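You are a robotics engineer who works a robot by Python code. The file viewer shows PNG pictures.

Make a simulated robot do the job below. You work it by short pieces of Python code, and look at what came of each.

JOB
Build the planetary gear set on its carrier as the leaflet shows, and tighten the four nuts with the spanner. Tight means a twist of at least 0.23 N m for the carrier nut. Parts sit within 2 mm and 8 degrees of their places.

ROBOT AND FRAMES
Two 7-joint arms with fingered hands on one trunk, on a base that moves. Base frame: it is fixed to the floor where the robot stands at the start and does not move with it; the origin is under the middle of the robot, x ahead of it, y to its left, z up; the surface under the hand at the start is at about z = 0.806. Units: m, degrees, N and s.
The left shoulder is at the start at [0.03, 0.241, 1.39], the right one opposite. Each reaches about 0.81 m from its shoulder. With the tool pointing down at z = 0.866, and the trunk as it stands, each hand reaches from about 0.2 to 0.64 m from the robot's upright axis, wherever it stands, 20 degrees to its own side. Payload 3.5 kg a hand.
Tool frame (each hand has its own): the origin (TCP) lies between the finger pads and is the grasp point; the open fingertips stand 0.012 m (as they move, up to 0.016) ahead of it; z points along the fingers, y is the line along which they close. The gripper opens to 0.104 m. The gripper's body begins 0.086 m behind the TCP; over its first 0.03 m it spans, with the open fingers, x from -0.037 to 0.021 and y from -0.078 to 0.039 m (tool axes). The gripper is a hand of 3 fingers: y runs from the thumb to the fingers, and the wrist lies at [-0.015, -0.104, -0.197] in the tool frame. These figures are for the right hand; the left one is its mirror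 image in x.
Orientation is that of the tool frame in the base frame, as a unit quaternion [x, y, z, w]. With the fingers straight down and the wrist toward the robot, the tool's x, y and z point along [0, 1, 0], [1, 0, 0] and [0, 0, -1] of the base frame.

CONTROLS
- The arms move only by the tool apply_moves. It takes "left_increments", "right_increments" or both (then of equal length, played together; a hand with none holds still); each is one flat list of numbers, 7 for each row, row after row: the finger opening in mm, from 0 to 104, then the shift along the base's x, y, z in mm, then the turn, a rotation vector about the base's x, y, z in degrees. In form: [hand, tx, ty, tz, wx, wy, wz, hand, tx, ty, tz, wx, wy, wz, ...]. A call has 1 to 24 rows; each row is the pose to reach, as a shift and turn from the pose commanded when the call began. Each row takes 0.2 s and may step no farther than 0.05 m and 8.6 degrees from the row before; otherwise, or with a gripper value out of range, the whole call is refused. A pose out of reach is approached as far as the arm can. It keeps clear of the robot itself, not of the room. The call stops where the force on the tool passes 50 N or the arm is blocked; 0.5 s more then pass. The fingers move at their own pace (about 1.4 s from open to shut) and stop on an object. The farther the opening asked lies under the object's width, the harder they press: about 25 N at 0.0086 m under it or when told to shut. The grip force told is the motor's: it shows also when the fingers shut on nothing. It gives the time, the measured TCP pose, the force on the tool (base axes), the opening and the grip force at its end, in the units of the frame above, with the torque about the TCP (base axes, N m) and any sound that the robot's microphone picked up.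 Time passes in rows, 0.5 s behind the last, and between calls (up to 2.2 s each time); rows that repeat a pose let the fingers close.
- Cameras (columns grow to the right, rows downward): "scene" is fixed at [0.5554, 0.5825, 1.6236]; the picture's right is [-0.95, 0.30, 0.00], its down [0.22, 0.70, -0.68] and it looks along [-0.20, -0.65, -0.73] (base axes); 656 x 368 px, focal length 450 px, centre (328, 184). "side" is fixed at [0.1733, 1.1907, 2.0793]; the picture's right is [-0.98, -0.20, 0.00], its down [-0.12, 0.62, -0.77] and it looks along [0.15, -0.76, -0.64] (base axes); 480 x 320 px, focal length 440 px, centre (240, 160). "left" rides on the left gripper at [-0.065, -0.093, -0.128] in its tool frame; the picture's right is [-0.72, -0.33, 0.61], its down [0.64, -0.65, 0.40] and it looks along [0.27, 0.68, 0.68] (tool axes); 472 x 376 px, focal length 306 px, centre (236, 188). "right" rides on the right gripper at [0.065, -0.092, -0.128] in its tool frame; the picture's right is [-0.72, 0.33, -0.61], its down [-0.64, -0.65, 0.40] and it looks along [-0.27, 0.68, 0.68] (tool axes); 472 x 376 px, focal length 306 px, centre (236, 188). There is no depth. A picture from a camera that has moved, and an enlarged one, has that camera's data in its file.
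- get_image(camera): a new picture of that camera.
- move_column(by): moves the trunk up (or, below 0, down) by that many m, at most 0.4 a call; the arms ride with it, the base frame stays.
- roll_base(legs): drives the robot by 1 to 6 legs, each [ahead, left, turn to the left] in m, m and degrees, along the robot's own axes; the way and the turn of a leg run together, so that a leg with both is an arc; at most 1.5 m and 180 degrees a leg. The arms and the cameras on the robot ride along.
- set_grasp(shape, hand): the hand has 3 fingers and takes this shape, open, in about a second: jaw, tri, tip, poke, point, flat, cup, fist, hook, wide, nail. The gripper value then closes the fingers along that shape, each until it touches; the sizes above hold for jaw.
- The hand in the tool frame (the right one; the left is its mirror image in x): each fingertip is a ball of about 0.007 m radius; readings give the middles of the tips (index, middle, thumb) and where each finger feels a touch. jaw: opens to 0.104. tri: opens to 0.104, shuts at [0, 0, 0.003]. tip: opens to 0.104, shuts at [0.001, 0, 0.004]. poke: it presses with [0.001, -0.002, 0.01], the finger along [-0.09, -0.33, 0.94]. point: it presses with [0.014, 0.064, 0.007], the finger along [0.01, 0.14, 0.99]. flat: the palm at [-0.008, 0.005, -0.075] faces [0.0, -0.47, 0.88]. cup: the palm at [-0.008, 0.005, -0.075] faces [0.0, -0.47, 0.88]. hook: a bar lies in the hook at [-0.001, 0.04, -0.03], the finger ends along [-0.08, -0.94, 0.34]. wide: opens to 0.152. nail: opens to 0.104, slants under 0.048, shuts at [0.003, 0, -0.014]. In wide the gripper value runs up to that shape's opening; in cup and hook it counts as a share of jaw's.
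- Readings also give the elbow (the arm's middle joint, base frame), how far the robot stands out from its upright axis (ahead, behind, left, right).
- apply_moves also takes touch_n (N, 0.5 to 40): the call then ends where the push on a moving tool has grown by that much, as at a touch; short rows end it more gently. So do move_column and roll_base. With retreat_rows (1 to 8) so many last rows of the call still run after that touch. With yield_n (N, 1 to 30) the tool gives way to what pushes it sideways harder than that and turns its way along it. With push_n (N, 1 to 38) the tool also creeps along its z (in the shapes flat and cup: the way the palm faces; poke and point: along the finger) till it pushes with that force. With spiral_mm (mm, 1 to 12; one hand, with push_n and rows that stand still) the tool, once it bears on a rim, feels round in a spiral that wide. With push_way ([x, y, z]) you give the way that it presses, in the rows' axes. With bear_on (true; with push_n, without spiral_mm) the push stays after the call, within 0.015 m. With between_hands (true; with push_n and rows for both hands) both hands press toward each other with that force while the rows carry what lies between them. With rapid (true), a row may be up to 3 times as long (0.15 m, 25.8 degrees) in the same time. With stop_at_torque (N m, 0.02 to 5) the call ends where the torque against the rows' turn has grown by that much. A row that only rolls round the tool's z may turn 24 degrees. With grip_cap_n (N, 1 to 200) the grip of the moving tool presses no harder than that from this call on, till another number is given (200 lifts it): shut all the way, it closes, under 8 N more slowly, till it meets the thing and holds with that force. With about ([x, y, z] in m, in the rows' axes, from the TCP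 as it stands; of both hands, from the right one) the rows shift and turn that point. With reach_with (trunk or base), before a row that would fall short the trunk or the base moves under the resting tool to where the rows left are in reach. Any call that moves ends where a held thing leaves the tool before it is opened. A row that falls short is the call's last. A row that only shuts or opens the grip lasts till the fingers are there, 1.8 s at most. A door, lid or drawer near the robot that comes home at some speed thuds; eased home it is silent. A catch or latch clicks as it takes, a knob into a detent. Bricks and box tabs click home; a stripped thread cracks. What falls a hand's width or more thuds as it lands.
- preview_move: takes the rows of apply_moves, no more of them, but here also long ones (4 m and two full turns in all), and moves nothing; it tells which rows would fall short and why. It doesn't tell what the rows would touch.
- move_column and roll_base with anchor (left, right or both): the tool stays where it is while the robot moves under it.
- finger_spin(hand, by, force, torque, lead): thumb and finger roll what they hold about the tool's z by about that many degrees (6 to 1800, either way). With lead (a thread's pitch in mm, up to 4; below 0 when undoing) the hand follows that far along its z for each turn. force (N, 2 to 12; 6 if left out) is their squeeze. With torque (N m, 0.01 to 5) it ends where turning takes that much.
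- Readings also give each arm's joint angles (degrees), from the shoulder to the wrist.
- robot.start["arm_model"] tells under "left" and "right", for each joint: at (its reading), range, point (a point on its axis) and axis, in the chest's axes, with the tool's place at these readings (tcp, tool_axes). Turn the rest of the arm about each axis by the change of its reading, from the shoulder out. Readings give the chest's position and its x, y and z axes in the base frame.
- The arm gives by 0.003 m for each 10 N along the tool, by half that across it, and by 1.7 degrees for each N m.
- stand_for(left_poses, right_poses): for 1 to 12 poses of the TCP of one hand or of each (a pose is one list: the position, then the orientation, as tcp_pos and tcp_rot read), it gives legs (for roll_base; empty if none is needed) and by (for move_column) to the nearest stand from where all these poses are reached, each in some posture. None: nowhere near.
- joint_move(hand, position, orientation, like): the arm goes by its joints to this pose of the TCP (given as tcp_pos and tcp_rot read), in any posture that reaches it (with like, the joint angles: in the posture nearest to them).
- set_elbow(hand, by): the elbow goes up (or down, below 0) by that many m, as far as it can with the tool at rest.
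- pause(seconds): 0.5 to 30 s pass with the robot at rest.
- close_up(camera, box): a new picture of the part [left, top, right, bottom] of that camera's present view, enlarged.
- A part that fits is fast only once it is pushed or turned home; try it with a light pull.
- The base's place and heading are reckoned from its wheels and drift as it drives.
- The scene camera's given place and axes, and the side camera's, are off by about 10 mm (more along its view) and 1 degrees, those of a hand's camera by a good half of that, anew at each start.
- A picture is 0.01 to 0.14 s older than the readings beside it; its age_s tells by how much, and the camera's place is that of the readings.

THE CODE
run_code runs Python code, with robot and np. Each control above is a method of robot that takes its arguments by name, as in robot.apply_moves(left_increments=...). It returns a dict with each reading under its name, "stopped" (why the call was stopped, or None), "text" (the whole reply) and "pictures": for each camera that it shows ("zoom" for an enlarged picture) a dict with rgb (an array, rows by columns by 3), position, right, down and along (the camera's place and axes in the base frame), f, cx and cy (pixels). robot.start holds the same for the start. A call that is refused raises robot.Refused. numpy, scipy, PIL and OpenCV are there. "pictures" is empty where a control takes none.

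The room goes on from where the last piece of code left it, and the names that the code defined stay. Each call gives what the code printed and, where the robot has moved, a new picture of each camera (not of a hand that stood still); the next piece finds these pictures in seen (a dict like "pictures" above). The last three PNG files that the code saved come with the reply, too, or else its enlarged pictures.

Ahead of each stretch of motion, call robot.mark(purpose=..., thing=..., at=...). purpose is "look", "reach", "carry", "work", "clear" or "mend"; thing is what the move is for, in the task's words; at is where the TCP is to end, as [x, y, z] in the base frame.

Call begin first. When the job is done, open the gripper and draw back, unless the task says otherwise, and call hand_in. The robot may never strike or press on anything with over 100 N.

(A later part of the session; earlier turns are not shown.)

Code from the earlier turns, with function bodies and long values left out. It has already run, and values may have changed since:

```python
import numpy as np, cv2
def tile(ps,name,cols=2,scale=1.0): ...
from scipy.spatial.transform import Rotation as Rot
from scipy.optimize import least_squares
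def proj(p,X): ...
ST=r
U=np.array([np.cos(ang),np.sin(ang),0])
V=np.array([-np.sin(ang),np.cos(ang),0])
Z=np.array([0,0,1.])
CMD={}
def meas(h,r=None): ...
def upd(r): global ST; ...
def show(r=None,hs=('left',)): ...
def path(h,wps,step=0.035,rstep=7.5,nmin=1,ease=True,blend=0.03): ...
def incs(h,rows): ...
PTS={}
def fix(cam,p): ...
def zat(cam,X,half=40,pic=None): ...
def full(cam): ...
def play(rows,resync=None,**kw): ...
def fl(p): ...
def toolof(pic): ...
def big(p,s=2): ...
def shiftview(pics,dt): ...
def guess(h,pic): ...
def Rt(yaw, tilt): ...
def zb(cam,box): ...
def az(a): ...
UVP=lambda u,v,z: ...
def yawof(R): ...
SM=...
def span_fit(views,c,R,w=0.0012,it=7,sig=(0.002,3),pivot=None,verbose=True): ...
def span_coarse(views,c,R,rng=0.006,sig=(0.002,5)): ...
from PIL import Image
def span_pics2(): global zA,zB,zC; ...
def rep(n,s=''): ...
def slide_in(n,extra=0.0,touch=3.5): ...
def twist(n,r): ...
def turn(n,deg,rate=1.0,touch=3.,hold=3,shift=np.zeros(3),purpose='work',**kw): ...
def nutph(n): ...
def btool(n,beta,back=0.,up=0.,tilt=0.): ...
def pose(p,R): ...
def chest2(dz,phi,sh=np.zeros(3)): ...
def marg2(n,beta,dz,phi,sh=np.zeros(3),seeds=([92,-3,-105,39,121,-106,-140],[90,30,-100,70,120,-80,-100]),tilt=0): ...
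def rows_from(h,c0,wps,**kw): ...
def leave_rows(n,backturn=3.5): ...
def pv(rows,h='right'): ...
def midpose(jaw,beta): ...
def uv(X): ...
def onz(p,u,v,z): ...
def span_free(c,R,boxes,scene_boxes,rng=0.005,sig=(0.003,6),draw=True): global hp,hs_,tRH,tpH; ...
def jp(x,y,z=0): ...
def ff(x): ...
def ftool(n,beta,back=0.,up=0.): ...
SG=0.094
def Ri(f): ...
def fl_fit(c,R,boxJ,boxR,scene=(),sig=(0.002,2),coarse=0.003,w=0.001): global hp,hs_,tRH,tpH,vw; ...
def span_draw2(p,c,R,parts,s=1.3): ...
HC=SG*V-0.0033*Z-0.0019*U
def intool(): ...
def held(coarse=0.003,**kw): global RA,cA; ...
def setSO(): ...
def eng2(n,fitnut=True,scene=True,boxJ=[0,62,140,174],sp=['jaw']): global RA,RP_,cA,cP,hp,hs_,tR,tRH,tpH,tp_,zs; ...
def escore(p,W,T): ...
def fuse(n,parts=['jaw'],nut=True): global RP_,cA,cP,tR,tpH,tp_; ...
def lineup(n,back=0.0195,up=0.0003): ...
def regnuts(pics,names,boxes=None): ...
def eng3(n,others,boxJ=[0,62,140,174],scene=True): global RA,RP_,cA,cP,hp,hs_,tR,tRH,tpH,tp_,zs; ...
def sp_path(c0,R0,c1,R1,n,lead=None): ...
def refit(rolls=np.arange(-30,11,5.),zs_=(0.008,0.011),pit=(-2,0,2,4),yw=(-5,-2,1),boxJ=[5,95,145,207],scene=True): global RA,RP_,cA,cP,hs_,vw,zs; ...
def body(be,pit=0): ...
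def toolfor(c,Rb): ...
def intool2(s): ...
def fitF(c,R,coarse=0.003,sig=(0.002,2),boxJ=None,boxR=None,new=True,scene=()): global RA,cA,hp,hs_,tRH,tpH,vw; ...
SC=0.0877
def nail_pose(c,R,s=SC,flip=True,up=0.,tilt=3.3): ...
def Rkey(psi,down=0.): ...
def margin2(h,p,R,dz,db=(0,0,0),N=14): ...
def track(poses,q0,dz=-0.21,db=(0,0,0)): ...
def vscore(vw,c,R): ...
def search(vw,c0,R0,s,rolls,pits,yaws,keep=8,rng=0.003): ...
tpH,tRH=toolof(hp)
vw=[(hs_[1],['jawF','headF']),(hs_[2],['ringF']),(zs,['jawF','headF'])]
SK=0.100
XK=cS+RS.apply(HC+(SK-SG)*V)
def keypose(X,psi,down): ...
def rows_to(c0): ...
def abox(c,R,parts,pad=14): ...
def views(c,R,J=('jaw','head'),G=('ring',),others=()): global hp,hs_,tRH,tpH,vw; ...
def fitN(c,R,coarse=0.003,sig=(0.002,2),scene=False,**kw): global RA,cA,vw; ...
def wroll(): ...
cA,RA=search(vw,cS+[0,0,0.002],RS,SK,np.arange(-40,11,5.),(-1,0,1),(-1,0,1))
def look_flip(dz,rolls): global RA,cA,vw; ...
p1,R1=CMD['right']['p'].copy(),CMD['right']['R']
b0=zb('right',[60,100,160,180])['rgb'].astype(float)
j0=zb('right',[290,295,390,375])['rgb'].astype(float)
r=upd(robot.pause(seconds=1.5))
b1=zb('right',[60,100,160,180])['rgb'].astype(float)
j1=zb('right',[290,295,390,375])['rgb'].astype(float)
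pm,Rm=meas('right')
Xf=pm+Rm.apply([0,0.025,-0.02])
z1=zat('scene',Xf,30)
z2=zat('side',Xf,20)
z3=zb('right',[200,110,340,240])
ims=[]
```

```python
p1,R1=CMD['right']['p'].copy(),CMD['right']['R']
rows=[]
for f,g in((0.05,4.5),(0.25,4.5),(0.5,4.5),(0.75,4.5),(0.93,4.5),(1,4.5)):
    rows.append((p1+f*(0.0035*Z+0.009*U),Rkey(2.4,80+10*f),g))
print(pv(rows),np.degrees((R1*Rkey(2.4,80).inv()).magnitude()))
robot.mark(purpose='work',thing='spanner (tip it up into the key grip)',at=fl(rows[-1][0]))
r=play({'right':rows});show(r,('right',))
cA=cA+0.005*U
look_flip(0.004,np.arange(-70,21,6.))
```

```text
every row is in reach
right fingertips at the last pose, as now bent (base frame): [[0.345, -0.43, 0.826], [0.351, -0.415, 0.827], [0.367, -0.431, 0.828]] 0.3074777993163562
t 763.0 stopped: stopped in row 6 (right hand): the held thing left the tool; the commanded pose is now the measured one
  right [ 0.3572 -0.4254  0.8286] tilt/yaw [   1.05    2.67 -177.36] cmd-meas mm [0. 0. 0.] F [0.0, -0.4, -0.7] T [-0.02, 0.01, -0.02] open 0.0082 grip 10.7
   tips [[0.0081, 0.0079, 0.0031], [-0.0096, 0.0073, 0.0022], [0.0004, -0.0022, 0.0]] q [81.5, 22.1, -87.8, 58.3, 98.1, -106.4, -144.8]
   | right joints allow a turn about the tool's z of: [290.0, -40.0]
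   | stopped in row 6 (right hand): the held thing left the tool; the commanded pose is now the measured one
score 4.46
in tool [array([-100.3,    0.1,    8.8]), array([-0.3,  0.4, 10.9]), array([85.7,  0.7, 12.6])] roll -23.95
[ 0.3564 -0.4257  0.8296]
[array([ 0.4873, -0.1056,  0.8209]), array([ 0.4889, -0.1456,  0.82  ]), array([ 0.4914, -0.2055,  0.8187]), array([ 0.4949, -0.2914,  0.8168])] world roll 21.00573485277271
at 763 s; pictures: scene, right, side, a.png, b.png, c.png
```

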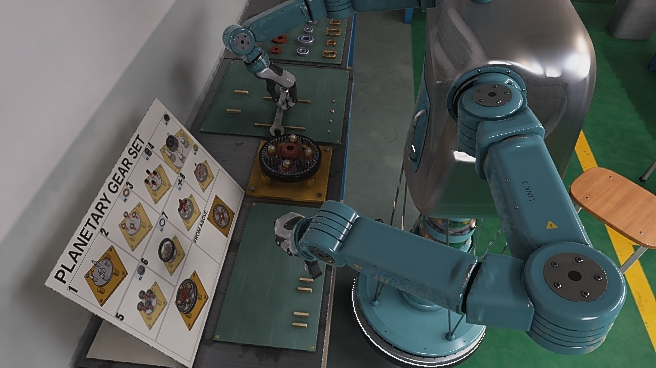

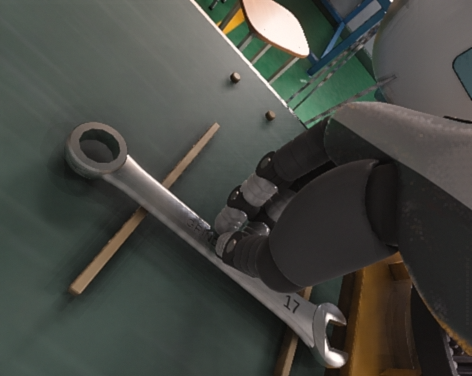

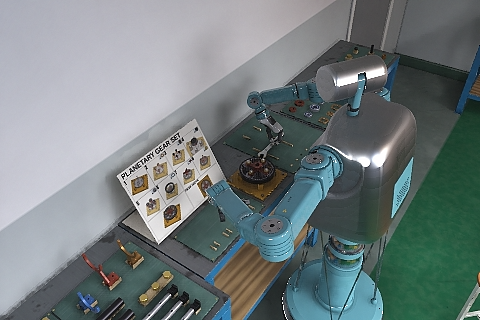

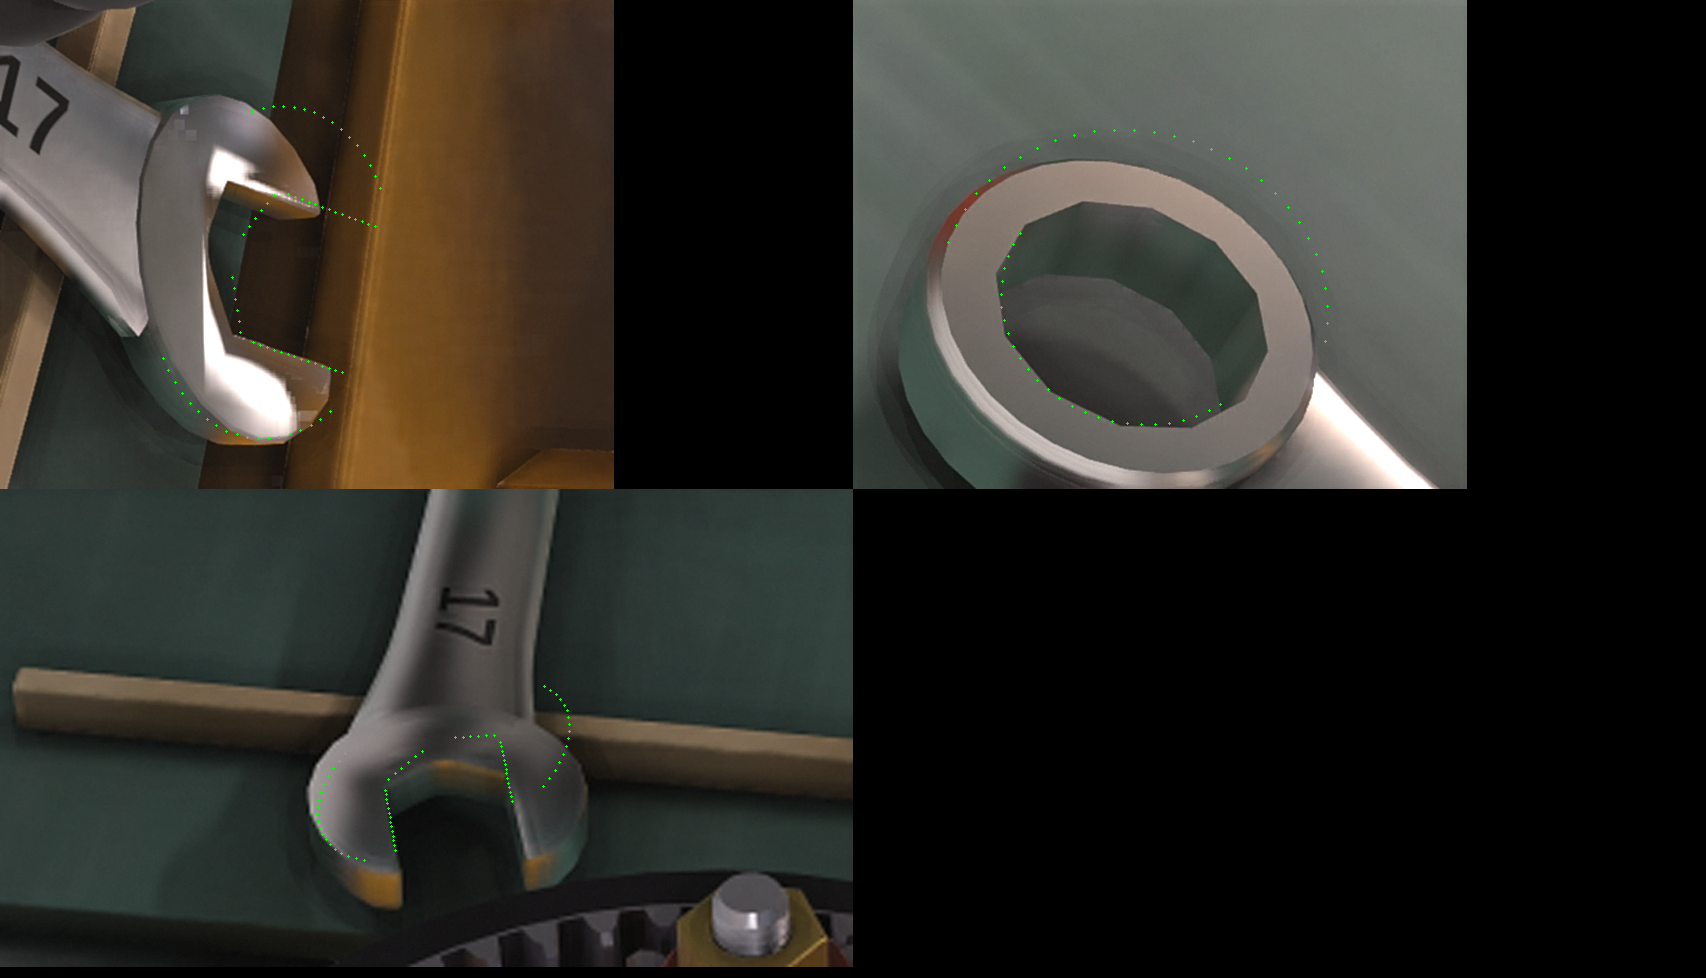

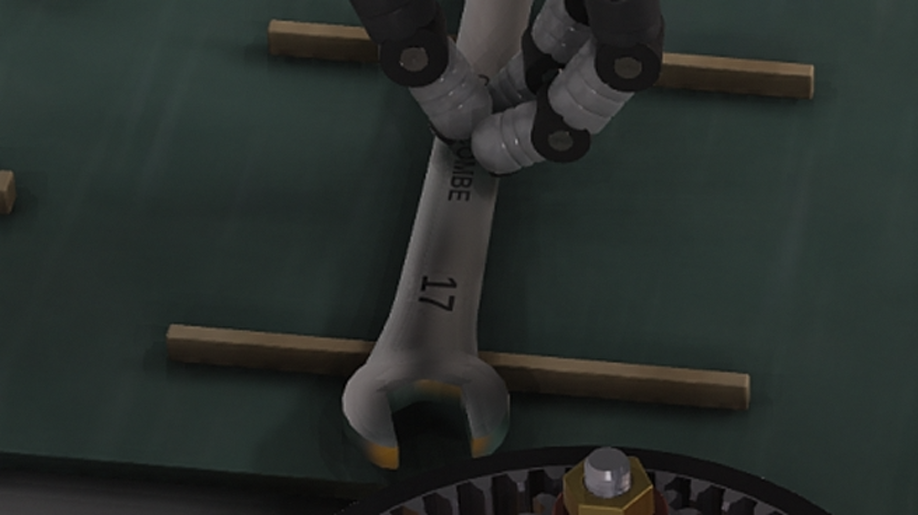

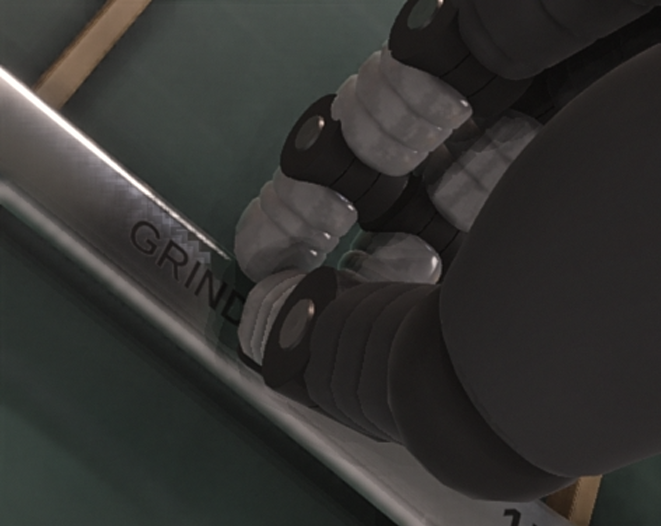

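```python
Rb=body(272.5);cb=UVP(0.492,-0.1935,0.8163)-Rb.apply(HC+(SC-SG)*V)
fitN(cb,Rb,coarse=0.005,sig=(0.003,3),scene=True);cS,RS=cA.copy(),RA
print([uv(cA+RA.apply(HC+(s-SG)*V)) for s in(0,0.04,SK,0.186)],yawof(RA)+90,wroll())
SK=0.098
def kp(n,b,up=0.,back=0.): 
    return keypose(np.r_[PTS[n][:2],0.8716+up]+SK*az(b)-back*az(b-165),b+90-360,0)
Xp=UVP(0.492,-0.215,0.866);Rp=Rot.from_rotvec(az(2.5)*np.radians(33))*Rkey(2.5,8)
print(Rp.apply([1,0,0])@Z)
seq=[keypose(UVP(0.47,-0.215,0.88),2.5,70),(Xp-0.03*U,Rp),(Xp,Rp),kp('D',283.5,0.0,0.03),kp('D',283.5),kp('D',260),kp('D',236),kp('D',236,0.0,0.02),kp('D',280,0.03,0.03),kp('B',323.4,0.0,0.03),kp('B',323.4),kp('B',300),kp('B',278),kp('B',278,0.03,0.03),kp('C',275,0.0,0.03),kp('C',275),kp('C',250),kp('C',238),kp('C',229)]
t=robot.preview_move(right_increments=incs('right',[(a,b,20) for a,b in seq]))['text'];print(t)
for o in track(seq,ST['right_joint angles']): print(o)
```

```text
inliers [(46, 63), (48, 57)]
[array([ 0.4873, -0.1056,  0.8163]), array([ 0.4894, -0.1455,  0.816 ]), array([ 0.4925, -0.2054,  0.8156]), array([ 0.4971, -0.2913,  0.815 ])] -86.97740654926133 0.2518822110308335
-0.544639035015027
right hand would fall short: row 7, 8, 9, 16, 17, 18, 19 (row 7: the arm would meet the robot's body; short by 0.038 m and 24.0 degrees; the last pose is in reach with the trunk moved by 0.1 m; with reach_with the robot looks for a place from which the rows are in reach)
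right fingertips at the last pose, as now bent (base frame): [[0.255, -0.219, 0.864], [0.27, -0.21, 0.865], [0.26, -0.213, 0.875]]
(np.float64(0.0), 24, [92, 40, -96, 95, 98, -91, -128], [0.32, -0.41, 1.15], [0.5, -0.2, 1.1])
(np.float64(0.0), 12, [46, 70, -80, 132, 1, -37, -71], [0.16, -0.51, 1.08], [0.28, -0.28, 0.98])
(np.float64(0.0), 18, [46, 66, -75, 126, 9, -35, -79], [0.17, -0.5, 1.07], [0.31, -0.28, 0.98])
(np.float64(0.0), 12, [44, 49, -82, 132, -9, -71, -103], [0.21, -0.45, 1.0], [0.27, -0.18, 0.98])
(np.float64(0.0), 12, [41, 43, -81, 132, -11, -77, -105], [0.21, -0.43, 0.98], [0.25, -0.15, 0.98])
(np.float64(0.0), 15, [11, 18, -59, 129, -38, -94, -118], [0.1, -0.31, 0.88], [0.22, -0.07, 0.98])
(np.float64(0.0), 13, [-4, -10, -51, 115, -69, -94, -117], [0.03, -0.16, 0.89], [0.22, 0.02, 0.98])
(np.float64(0.0), 15, [-7, -8, -49, 119, -68, -93, -118], [0.01, -0.18, 0.89], [0.21, 0.0, 0.98])
(np.float64(0.0), 7, [27, 42, -60, 137, -8, -79, -118], [0.16, -0.42, 0.96], [0.26, -0.17, 1.01])
(np.float64(0.0), 31, [88, 37, -116, 96, 25, -11, -122], [0.32, -0.4, 1.12], [0.45, -0.2, 0.98])
(np.float64(0.0), 33, [86, 38, -114, 103, 18, -17, -116], [0.32, -0.41, 1.11], [0.42, -0.19, 0.98])
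(np.float64(0.0), 26, [64, 41, -93, 118, 4, -53, -108], [0.27, -0.41, 1.04], [0.34, -0.15, 0.98])
(np.float64(0.0), 22, [49, 30, -84, 122, -8, -84, -101], [0.25, -0.37, 0.97], [0.29, -0.09, 0.98])
(np.float64(0.0), 17, [52, 36, -81, 127, -2, -84, -102], [0.26, -0.39, 0.99], [0.3, -0.12, 1.01])
(np.float64(0.0), 9, [25, 32, -75, 135, -26, -91, -110], [0.16, -0.38, 0.92], [0.2, -0.11, 0.98])
(np.float64(0.0), 11, [15, 24, -68, 133, -32, -89, -119], [0.12, -0.34, 0.9], [0.19, -0.08, 0.98])
(np.float64(0.0), 19, [-9, -4, -58, 121, -66, -89, -121], [-0.0, -0.19, 0.89], [0.17, 0.01, 0.98])
(np.float64(0.0), 10, [-11, -13, -58, 112, -76, -94, -113], [-0.01, -0.15, 0.9], [0.17, 0.06, 0.98])
(np.float64(0.0), 3, [-10, -20, -58, 104, -81, -99, -106], [0.0, -0.12, 0.91], [0.18, 0.09, 0.98])
at 763 s; pictures: scene, side, a.png
```

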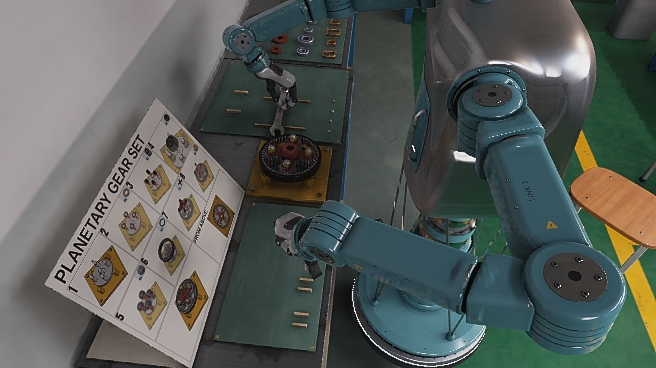

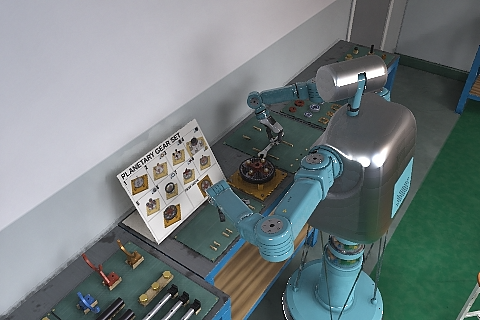

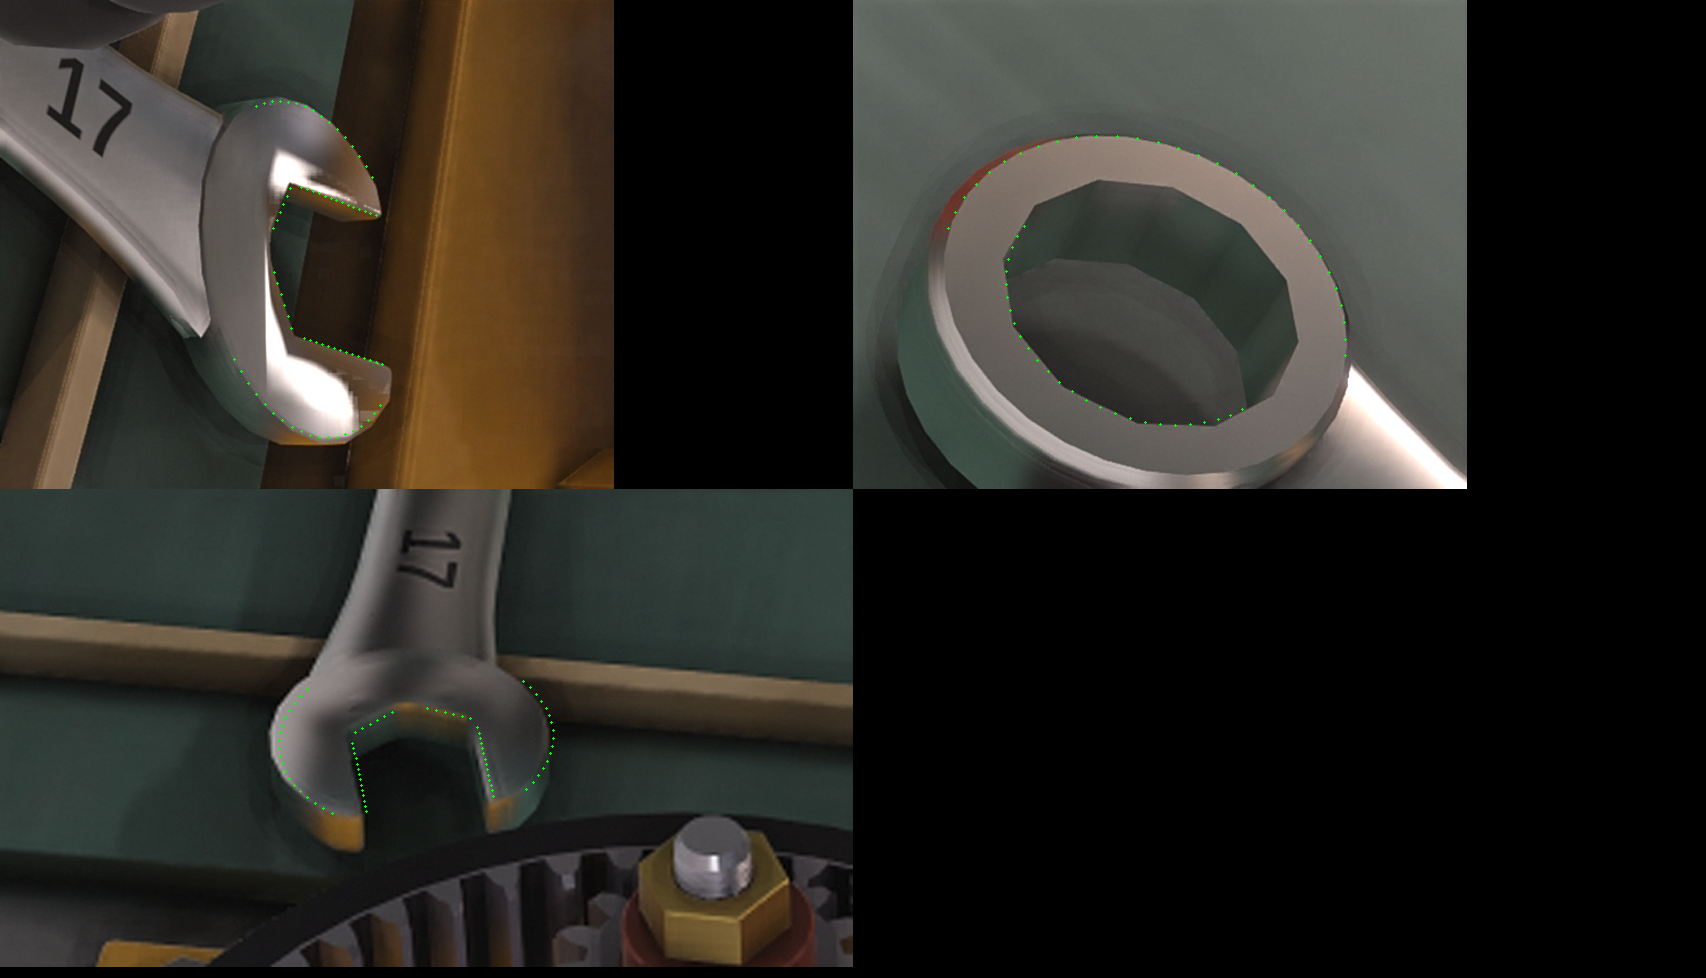

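```python
def P7(pr): return [float(x) for x in np.r_[pr[0],pr[1].as_quat()]]
S_all=[kp('D',283.5,0,0.03),kp('D',283.5),kp('D',260),kp('D',236),kp('B',323.4,0,0.03),kp('B',323.4),kp('B',278),kp('C',275,0,0.03),kp('C',275),kp('C',250),kp('C',229)]
for name,S in(('all',S_all),('all+pick',S_all+[(Xp,Rp)]),('D',S_all[:4]),('C',S_all[7:]),('D343',[kp('D',343.5,0,0.03),kp('D',343.5),kp('D',320),kp('D',296)])):
    t=robot.stand_for(right_poses=[P7(x) for x in S]);print(name,t['text'] if isinstance(t,dict) else t)
seq=[keypose(UVP(0.47,-0.215,0.88),2.5,70),(Xp-0.03*U,Rp),(Xp,Rp),kp('D',300,0.03,0.03),kp('D',343.5,0.0,0.03),kp('D',343.5),kp('D',330),kp('D',315),kp('D',296),kp('D',296,0.03,0.03),kp('B',323.4,0.0,0.03),kp('B',323.4),kp('B',300),kp('B',278)]
print(robot.preview_move(right_increments=incs('right',[(a,b,20) for a,b in seq]))['text'])
for o in track(seq,ST['right_joint angles']): print(o)
```

```text
all legs: [[0.0, 0.0, 15.0]]
by: 0.1
all+pick legs: [[0.0, 0.0, 15.0]]
by: 0.1
D legs: []
by: 0.1
C legs: []
by: 0.1
D343 legs: []
by: 0.0
every row is in reach
right fingertips at the last pose, as now bent (base frame): [[0.404, -0.312, 0.864], [0.408, -0.295, 0.865], [0.403, -0.304, 0.875]]
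(np.float64(0.0), 24, [92, 40, -96, 95, 98, -91, -128], [0.32, -0.41, 1.15], [0.5, -0.2, 1.1])
(np.float64(0.0), 12, [46, 70, -80, 132, 1, -37, -71], [0.16, -0.51, 1.08], [0.28, -0.28, 0.98])
(np.float64(0.0), 18, [46, 66, -75, 126, 9, -35, -79], [0.17, -0.5, 1.07], [0.31, -0.28, 0.98])
(np.float64(0.0), 15, [61, 56, -88, 129, 8, -50, -113], [0.23, -0.47, 1.06], [0.32, -0.22, 1.01])
(np.float64(0.0), 25, [92, 37, -122, 88, -16, 16, -90], [0.32, -0.4, 1.14], [0.48, -0.24, 0.98])
(np.float64(0.0), 35, [85, 43, -112, 96, -50, 15, -63], [0.3, -0.43, 1.12], [0.45, -0.24, 0.98])
(np.float64(0.0), 18, [96, 44, -129, 108, -18, -9, -82], [0.3, -0.43, 1.15], [0.4, -0.24, 0.98])
(np.float64(0.0), 24, [75, 52, -106, 120, 6, -30, -112], [0.26, -0.46, 1.09], [0.35, -0.22, 0.98])
(np.float64(0.0), 14, [54, 50, -89, 130, -4, -59, -106], [0.23, -0.45, 1.03], [0.29, -0.18, 0.98])
(np.float64(0.0), 13, [59, 55, -87, 131, 4, -56, -110], [0.22, -0.47, 1.06], [0.31, -0.21, 1.01])
(np.float64(0.0), 29, [89, 37, -118, 96, 21, -11, -117], [0.32, -0.4, 1.13], [0.45, -0.2, 0.98])
(np.float64(0.0), 32, [86, 38, -115, 103, 17, -17, -115], [0.32, -0.41, 1.12], [0.42, -0.19, 0.98])
(np.float64(0.0), 26, [64, 41, -93, 118, 4, -53, -108], [0.28, -0.41, 1.04], [0.34, -0.15, 0.98])
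(np.float64(0.0), 22, [49, 30, -84, 122, -8, -84, -101], [0.25, -0.37, 0.97], [0.29, -0.09, 0.98])
at 763 s; pictures: scene, side
```

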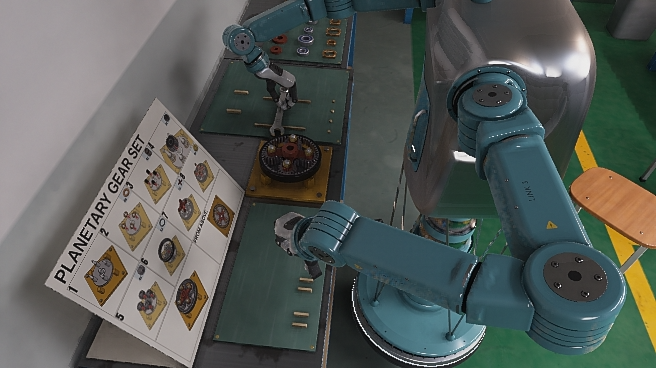

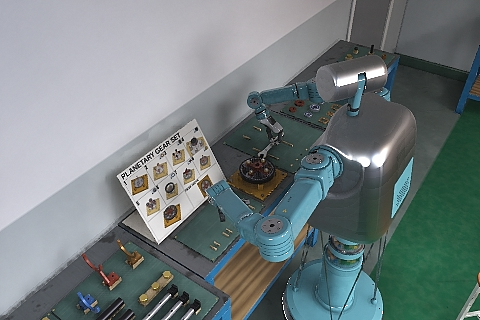

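```python
Ph=np.array([a for k in('headF','head') for a,b in SM[k]]);q2=np.c_[Ph@U,Ph@V]
sol=least_squares(lambda x:np.hypot(*(q2-x[:2]).T)-x[2],[0,0,0.018]);print('head circle (U,V body)',sol.x*1e3,np.abs(sol.fun).max()*1e3,(HC-SG*V)@U,(HC-SG*V)@V)
print((q2.min(0)*1e3).round(1),(q2.max(0)*1e3).round(1))
iU=q2[:,0].argmax();iL=q2[:,0].argmin();print(q2[iU]*1e3,q2[iL]*1e3)
cS2=cS+0.001*U;bS=yawof(RS)+90+360;RS2=body(bS)
XH=cS2+RS2.apply(sol.x[0]*U+sol.x[1]*V);XH[2]=0.8164;print(uv(XH),bS)
RL=Rt(bS-270,2.6);PL=np.array([-0.0015,-0.0008,-0.0139])
pL=XH-RL.apply(PL);print(uv(pL),uv(meas('left')[0]),CMD['left'])
rowsL=path('left',[(UVP(0.47,0.05,0.935),Rt(-15,2),None),(pL+[0,0,0.105]+0.03*V,RL,None),(pL+[0,0,0.06],RL,None),(pL+[0,0,0.012],RL,None)],step=0.035,blend=0.04)
print(len(rowsL),pv(rowsL,'left'))
TH=30
def Rinc(th,down=5): return Rot.from_rotvec(az(bS-270)*np.radians(th))*Rkey(bS-270,down)
pW,RW=UVP(0.43,-0.285,0.885),Rinc(TH)
rowsR=path('right',[(CMD['right']['p']+[0,0,0.025],Rkey(2.5,84),24),(UVP(0.465,-0.25,0.89),Rot.from_rotvec(az(3)*np.radians(14))*Rkey(3,45),24),(pW,RW,24)],step=0.03,rstep=7.5)
print(len(rowsR),pv(rowsR))
for o in track([(a,b) for a,b,_ in rowsR[::2]],ST['right_joint angles']): print(o)
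```

```text
head circle (U,V body) [-0.5877  2.1937 18.9693] 0.18412850977343742 -0.0019 -5.716453708491897e-19
[-19.7 -14.4] [18.5 15.7]
[18.5456  2.2125] [-19.7312   2.2125]
[ 0.4871 -0.1079  0.8164] 273.02259345073867
[ 0.4884 -0.1063  0.8026] [0.3587 0.3613 0.9305] {'p': array([0.4659, 0.145 , 0.9319]), 'R': Rotation.from_matrix(array([[ 0.933 ,  0.3599,  0.0095],
                            [ 0.3598, -0.933 ,  0.0038],
                            [ 0.0102, -0.0001, -0.9999]])), 'g': np.float64(50.0)}
18 every row is in reach
left fingertips at the last pose, as now bent (base frame): [[0.423, -0.345, 0.827], [0.391, -0.322, 0.86], [0.363, -0.321, 0.824]]
14 every row is in reach
right fingertips at the last pose, as now bent (base frame): [[0.27, -0.477, 0.874], [0.274, -0.463, 0.884], [0.268, -0.476, 0.888]]
(np.float64(0.0), 13, [87, 24, -96, 62, 105, -102, -144], [0.35, -0.34, 1.12], [0.58, -0.19, 1.05])
(np.float64(0.0), 24, [88, 39, -93, 87, 99, -91, -135], [0.32, -0.41, 1.13], [0.52, -0.22, 1.09])
(np.float64(0.0), 34, [84, 53, -87, 106, 90, -81, -130], [0.27, -0.46, 1.13], [0.46, -0.26, 1.1])
(np.float64(0.0), 24, [77, 65, -82, 120, 79, -69, -126], [0.22, -0.5, 1.13], [0.4, -0.29, 1.1])
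(np.float64(0.0), 14, [65, 75, -77, 130, 64, -53, -119], [0.16, -0.52, 1.13], [0.34, -0.32, 1.07])
(np.float64(0.0), 9, [50, 83, -74, 135, 36, -36, -101], [0.12, -0.54, 1.14], [0.29, -0.33, 1.04])
(np.float64(0.0), 8, [33, 85, -68, 136, -5, -29, -68], [0.1, -0.54, 1.14], [0.25, -0.34, 1.0])
at 763 s; pictures: scene, side
```

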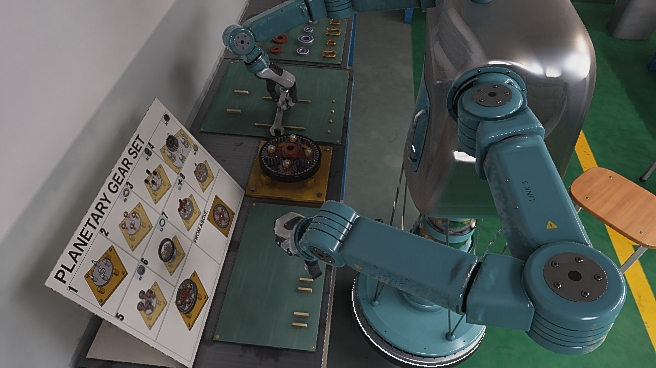

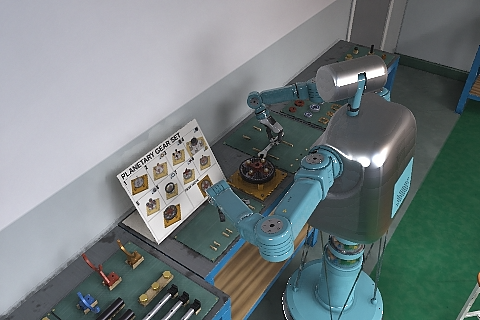

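```python
n=max(len(rowsL),len(rowsR));rL=rowsL+[rowsL[-1]]*(n+1-len(rowsL));rR=rowsR+[rowsR[-1]]*(n+1-len(rowsR))
t=robot.preview_move(left_increments=incs('left',rL),right_increments=incs('right',rR))['text'];print(t)
if t.startswith('every row'):
    robot.mark(purpose='reach',thing='spanner (left hand: its head; right hand: its flat faces)',at=fl(pL))
    r=play({'left':rL,'right':rR},grip_cap_n=200);show(r,('left','right'))
```

```text
every row is in reach
left fingertips at the last pose, as now bent (base frame): [[0.423, -0.345, 0.827], [0.391, -0.322, 0.86], [0.363, -0.321, 0.824]]
right fingertips at the last pose, as now bent (base frame): [[0.27, -0.477, 0.874], [0.274, -0.463, 0.884], [0.268, -0.476, 0.888]]
t 767.0 stopped: None
  left [ 0.3942 -0.3325  0.8125] tilt/yaw [-1.1  -2.15  3.14] cmd-meas mm [-0.  -1.1  2.1] F [0.5, -0.1, 0.6] T [-0.02, -0.02, 0.01] open 0.0499 grip 0.1
   tips [[-0.001, 0.031, -0.0134], [0.0087, -0.0032, -0.0468], [-0.0001, -0.0318, -0.0123]] q [71.7, -6.3, -93.4, 79.5, 24.2, -86.8, 94.0]
  right [ 0.2692 -0.4727  0.8862] tilt/yaw [-57.27  82.33 104.29] cmd-meas mm [-0.8 -0.6 -1.2] F [0.3, -0.5, 0.9] T [0.0, 0.0, -0.03] open 0.0226 grip 0.0
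   tips [[0.0086, 0.0194, 0.0036], [-0.0087, 0.0191, 0.0041], [0.0003, -0.0201, 0.0027]] q [42.6, 86.0, -80.1, 136.5, -14.0, -28.9, -59.7]
   | left joints allow a turn about the tool's z of: [80.0, -40.0]
   | right joints allow a turn about the tool's z of: [10.0, -130.0]
at 767 s; pictures: scene, right, left, side
```

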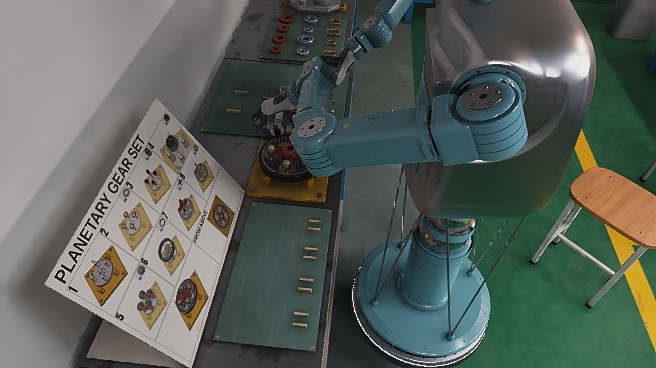

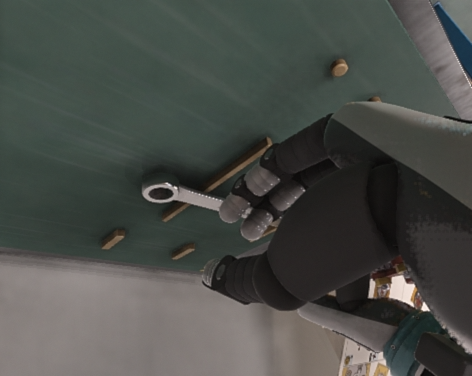

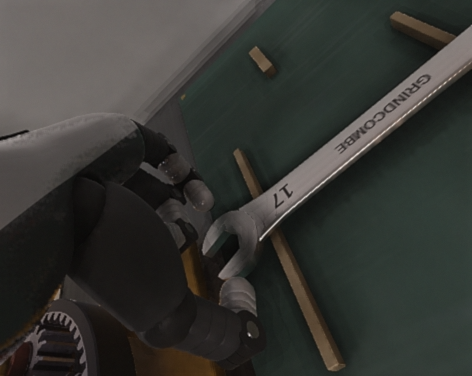

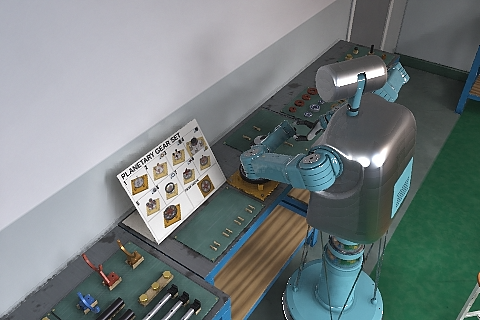

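```python
def fitL(c,R,box=[180,185,290,290],coarse=0.003):
    global lp,lz,tpL,tRL
    lp=full('left');lz=zb('left',box)
    for k in('position','right','down','along'): lz[k]=lp[k]
    shiftview([lp,lz],guess('left',lp)-toolof(lp)[0]);tpL,tRL=toolof(lp)
    v_=[(lz,['jaw','head'])];q=fix('left',lz);P=np.array([a for k in('jaw','head') for a,b in SM[k]]);T=np.array([b for k in('jaw','head') for a,b in SM[k]])
    best=max(((escore(lz,c+du*U+dv*V+R.apply(P),R.apply(T)),du,dv) for du in np.arange(-coarse,coarse+1e-6,0.00025) for dv in np.arange(-coarse,coarse+1e-6,0.00025)))
    print(best);c=c+best[1]*U+best[2]*V
    Image.fromarray(span_draw2(lz,c,R,['jaw','head'],2)).save('a.png');return c
cS2[2]+=0.8164-(cS2+RS2.apply(HC-SG*V))[2]
cL=fitL(cS2,RS2);HD=-0.0006*U+0.0022*V-0.0033*Z
print(uv(tpL),(tRL.inv().apply(cL+RS2.apply(HD)-tpL)*1e3).round(1))
```

```text
(np.float64(2.2496231066311805), np.float64(0.0002500000000000028), np.float64(-0.0002499999999999976))
[ 0.4876 -0.1055  0.8138] [-2.6 -0.3 -2.6]
at 767 s; pictures: a.png
```

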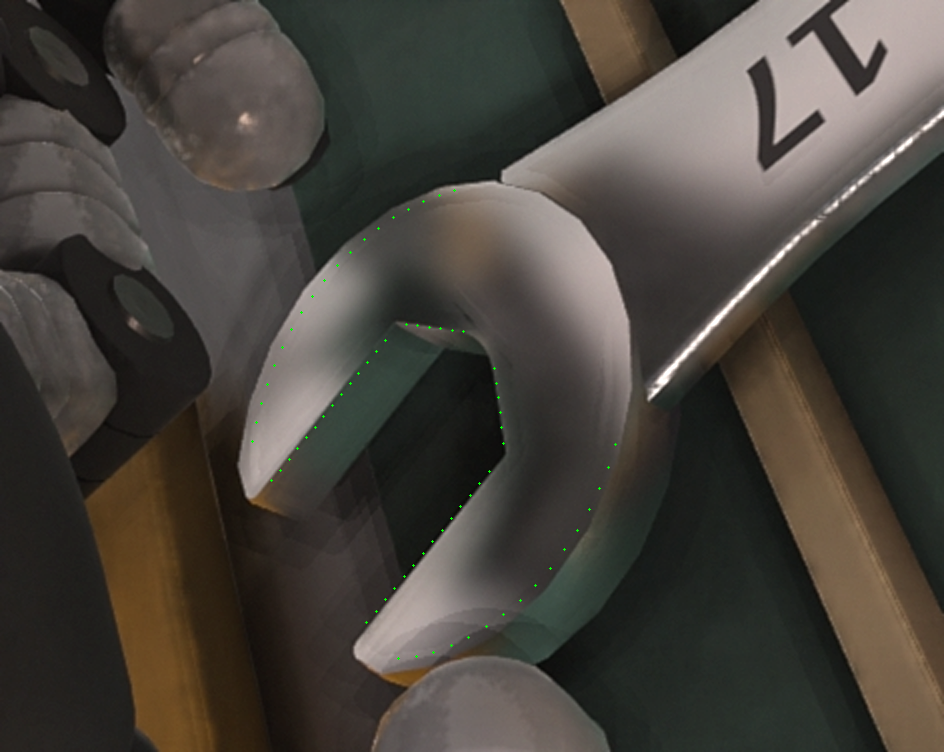

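```python
CMD['left'].update(p=tpL.copy(),R=tRL)
XH=cL+RS2.apply(HD);p1=XH-RL.apply(PL)
robot.mark(purpose='reach',thing='spanner head',at=fl(p1))
r=play({'left':[(tpL+(p1-tpL)*f,RL,g) for f,g in((0.3,50),(0.65,50),(0.9,46),(1,46),(1,46))]},touch_n=3);show(r,('left',))
cL=fitL(cL,RS2);e=tRL.inv().apply(cL+RS2.apply(HD)-tpL);print(uv(tpL),(e*1e3).round(1))
if abs(e[2]-PL[2])<0.0013 and abs(e[0]-PL[0])<0.002:
    p=CMD['left']['p'];r=play({'left':[(p,RL,0)]*4},grip_cap_n=6);show(r,('left',))
    cL=fitL(cL,RS2);e=tRL.inv().apply(cL+RS2.apply(HD)-tpL);print(uv(tpL),(e*1e3).round(1))
```

```text
t 768.2 stopped: None
  left [ 0.3938 -0.3335  0.8022] tilt/yaw [-1.27 -2.53  2.9 ] cmd-meas mm [ 0.5 -0.4  0.4] F [0.9, -0.7, -0.4] T [-0.01, -0.02, 0.03] open 0.0458 grip 0.0
   tips [[-0.0007, 0.0305, -0.0151], [0.0087, -0.0032, -0.0468], [0.0, -0.0309, -0.0141]] q [70.7, -6.7, -94.3, 77.8, 23.0, -85.1, 94.1]
   | left joints allow a turn about the tool's z of: [70.0, -40.0]
(np.float64(1.7326877028828869), np.float64(-0.0009999999999999983), np.float64(0.0010000000000000035))
[ 0.4888 -0.1062  0.8027] [ -0.9  -1.8 -13.8]
t 769.9 stopped: None
  left [ 0.3938 -0.3334  0.802 ] tilt/yaw [-1.27 -2.53  2.9 ] cmd-meas mm [ 0.5 -0.5  0.6] F [-0.6, 0.5, -0.3] T [-0.01, 0.02, -0.01] open 0.0337 grip 6.2
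   tips [[-0.002, 0.024, -0.0141], [0.0085, -0.004, -0.0563], [-0.0008, -0.025, -0.0145]] q [70.7, -6.7, -94.3, 77.9, 23.0, -85.0, 94.1]
   | left_mean force: [0.17, -0.01, 0.2]
   | left_touch: [[-0.001, 0.0183, -0.0139], -, [-0.001, -0.0202, -0.0144]]
   | right_mean force: [0.21, 0.13, -0.1]
   | left joints allow a turn about the tool's z of: [70.0, -40.0]
(np.float64(1.9706162619776797), np.float64(0.0022500000000000046), np.float64(2.6020852139652106e-18))
[ 0.4887 -0.1063  0.8026] [ -0.9   0.6 -13.8]
at 770 s; pictures: scene, left, side, a.png
```

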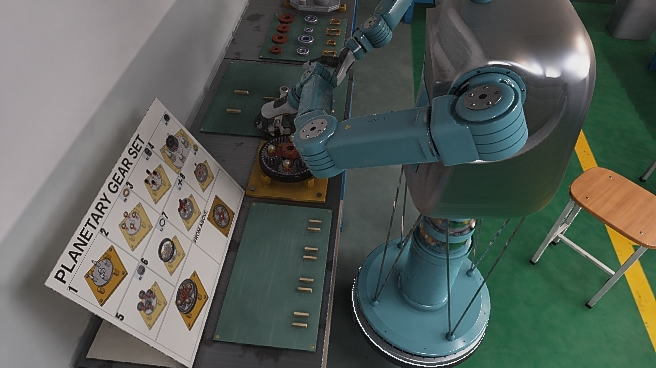

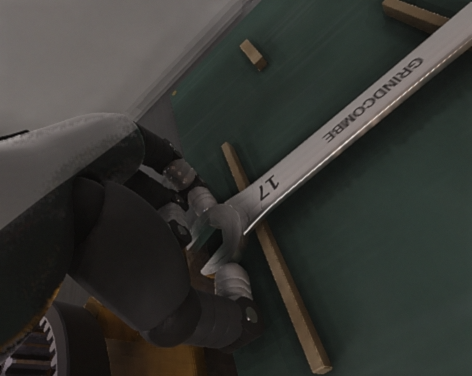

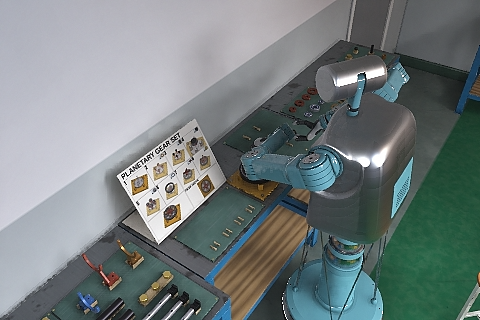

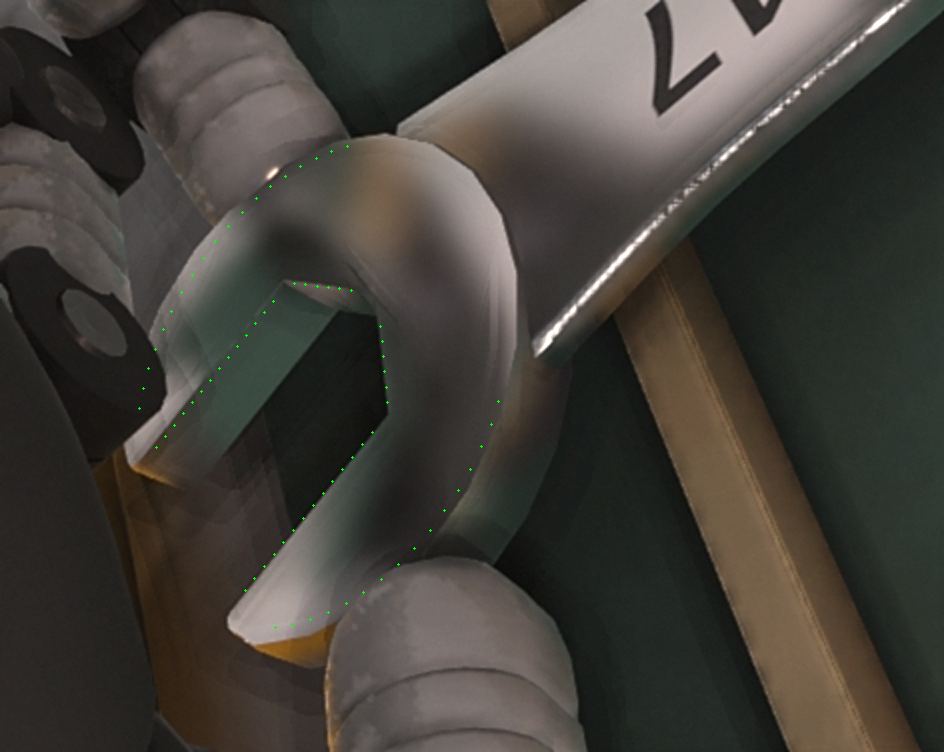

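```python
XH=cL+RS2.apply(HD);XH=tpL+tRL.apply([-0.001,-0.0008,-0.0139]);p0=CMD['left']['p'].copy()
Lh=np.hypot(0.1968,0.0047);hb=az(bS);d0=0.1968
def headat(h): return np.r_[(XH+hb*(d0-min(d0,np.sqrt(Lh**2-(h-0.806)**2))))[:2],h]
H1=0.806+0.1968*np.sin(np.radians(TH))+0.0047*np.cos(np.radians(TH))
N=12;w=np.ones(N);w[0]=0.25;w[1]=0.5;w[2]=0.8;w[-1]=0.3;w[-2]=0.7
rL=[(p0+headat(XH[2]+(H1-XH[2])*f)-XH,RL,0) for f in np.cumsum(w)/w.sum()]
RbI=body(bS,-TH);print(RbI.apply(V)@Z)
cI=headat(H1)-RbI.apply(HD);XG_=cI+RbI.apply(HC+(SK-SG)*V);print(uv(XG_),uv(cI+RbI.apply(HC+(0.186-SG)*V)))
RI=Rinc(TH);PK=np.array([0,-0.0005,0.0045])
pPre=XG_-RI.apply(PK+[0,0,0.028])
pr0=CMD['right']['p'].copy();M=N+2
rR=[(pr0+(pPre-pr0)*(lambda k:k*k*(3-2*k))(np.clip((i-5)/(M-6),0,1)),RI,24) for i in range(M)]+[(pPre,RI,24)]
rL+=[rL[-1]]*(len(rR)-len(rL))
t=robot.preview_move(left_increments=incs('left',rL),right_increments=incs('right',rR))['text'];print(t,uv(pPre))
if t.startswith('every row') and RbI.apply(V)@Z<0:
    robot.mark(purpose='carry',thing='spanner head (raised for the right hand)',at=fl(rL[-1][0]))
    r=play({'left':rL,'right':rR});show(r,('left','right'))
```

```text
-0.5
[ 0.4944 -0.2188  0.8606] [ 0.4984 -0.2949  0.8166]
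every row is in reach
left fingertips at the last pose, as now bent (base frame): [[0.405, -0.371, 0.909], [0.381, -0.35, 0.949], [0.36, -0.353, 0.907]]
right fingertips at the last pose, as now bent (base frame): [[0.326, -0.427, 0.842], [0.332, -0.413, 0.851], [0.324, -0.439, 0.88]] [ 0.4621 -0.2216  0.8626]
t 773.0 stopped: None
  left [ 0.3835 -0.3615  0.8944] tilt/yaw [-1.27 -2.53  2.9 ] cmd-meas mm [0.6 0.8 0.2] F [-0.4, -0.5, -0.9] T [0.02, 0.04, -0.02] open 0.0336 grip 6.4
   tips [[-0.002, 0.024, -0.0141], [0.0091, -0.0037, -0.0569], [-0.0008, -0.025, -0.0145]] q [78.4, -11.5, -86.8, 79.0, 29.4, -93.8, 89.8]
  right [ 0.3234 -0.4281  0.8631] tilt/yaw [-56.64  82.34 104.86] cmd-meas mm [-0.  -0.3 -0.5] F [0.2, -1.1, 0.2] T [0.02, 0.02, -0.01] open 0.0226 grip 0.1
   tips [[0.0086, 0.0194, 0.0036], [-0.0087, 0.0191, 0.0041], [0.0003, -0.0201, 0.0027]] q [47.7, 69.3, -83.4, 131.7, -7.5, -40.2, -67.4]
   | left_touch: [[-0.0015, 0.0191, -0.0134], -, [-0.001, -0.0201, -0.0146]]
   | left joints allow a turn about the tool's z of: [130.0, -30.0]
   | right joints allow a turn about the tool's z of: [30.0, -130.0]
at 773 s; pictures: scene, right, left, side
```

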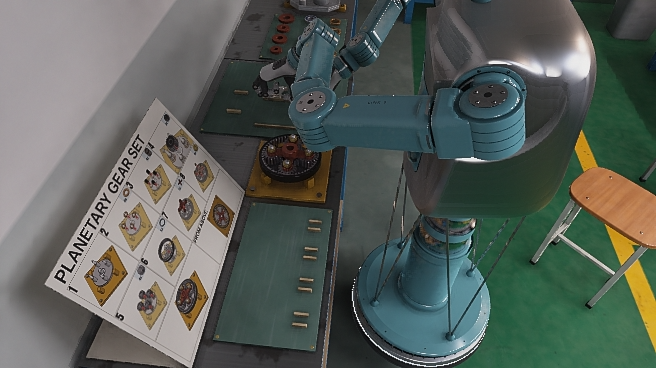

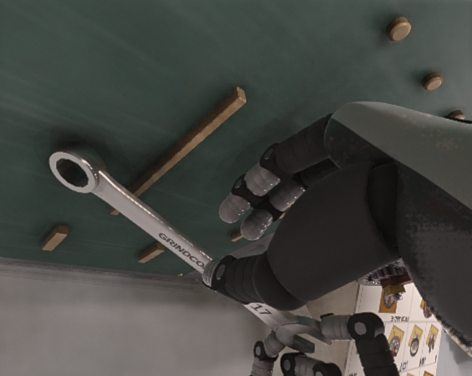

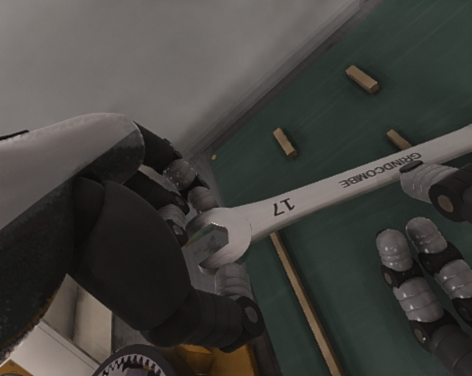

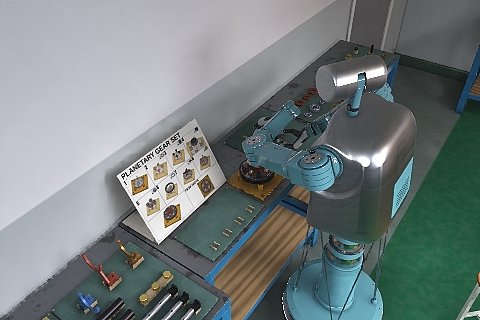

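```python
def leftview(box=[175,180,285,268]):
    global lp,lz,tpL,tRL
    lp=full('left');lz=zb('left',box)
    for k in('position','right','down','along'): lz[k]=lp[k]
    shiftview([lp,lz],guess('left',lp)-toolof(lp)[0]);tpL,tRL=toolof(lp);return lz
views(cI,RbI);vw.append((leftview(),['jaw','head']))
c,R=span_coarse(vw,cI,RbI,rng=0.005,sig=(0.003,1));cA,RA=span_fit(vw,c,R,w=0.001,sig=(0.002,2));intool2(SK)
tile([span_draw2(z,cA,RA,pp,1.3) for z,pp in vw],'a.png',cols=2)
print([uv(cA+RA.apply(HC+(s-SG)*V)) for s in(0,SK,0.186)],(tRL.inv().apply(cA+RA.apply(HD)-tpL)*1e3).round(1))
```

```text
inliers [(52, 64), (55, 57), (15, 34)]
in tool [array([-96.9,   0.7,  34.1]), array([ 1. , -0. , 36.7]), array([89. , -0.7, 39. ])] roll -83.52
[array([ 0.4915, -0.1343,  0.9095]), array([ 0.4987, -0.219 ,  0.8608]), array([ 0.5053, -0.2951,  0.8171])] [  0.2   0.5 -13.9]
at 773 s; pictures: a.png
```

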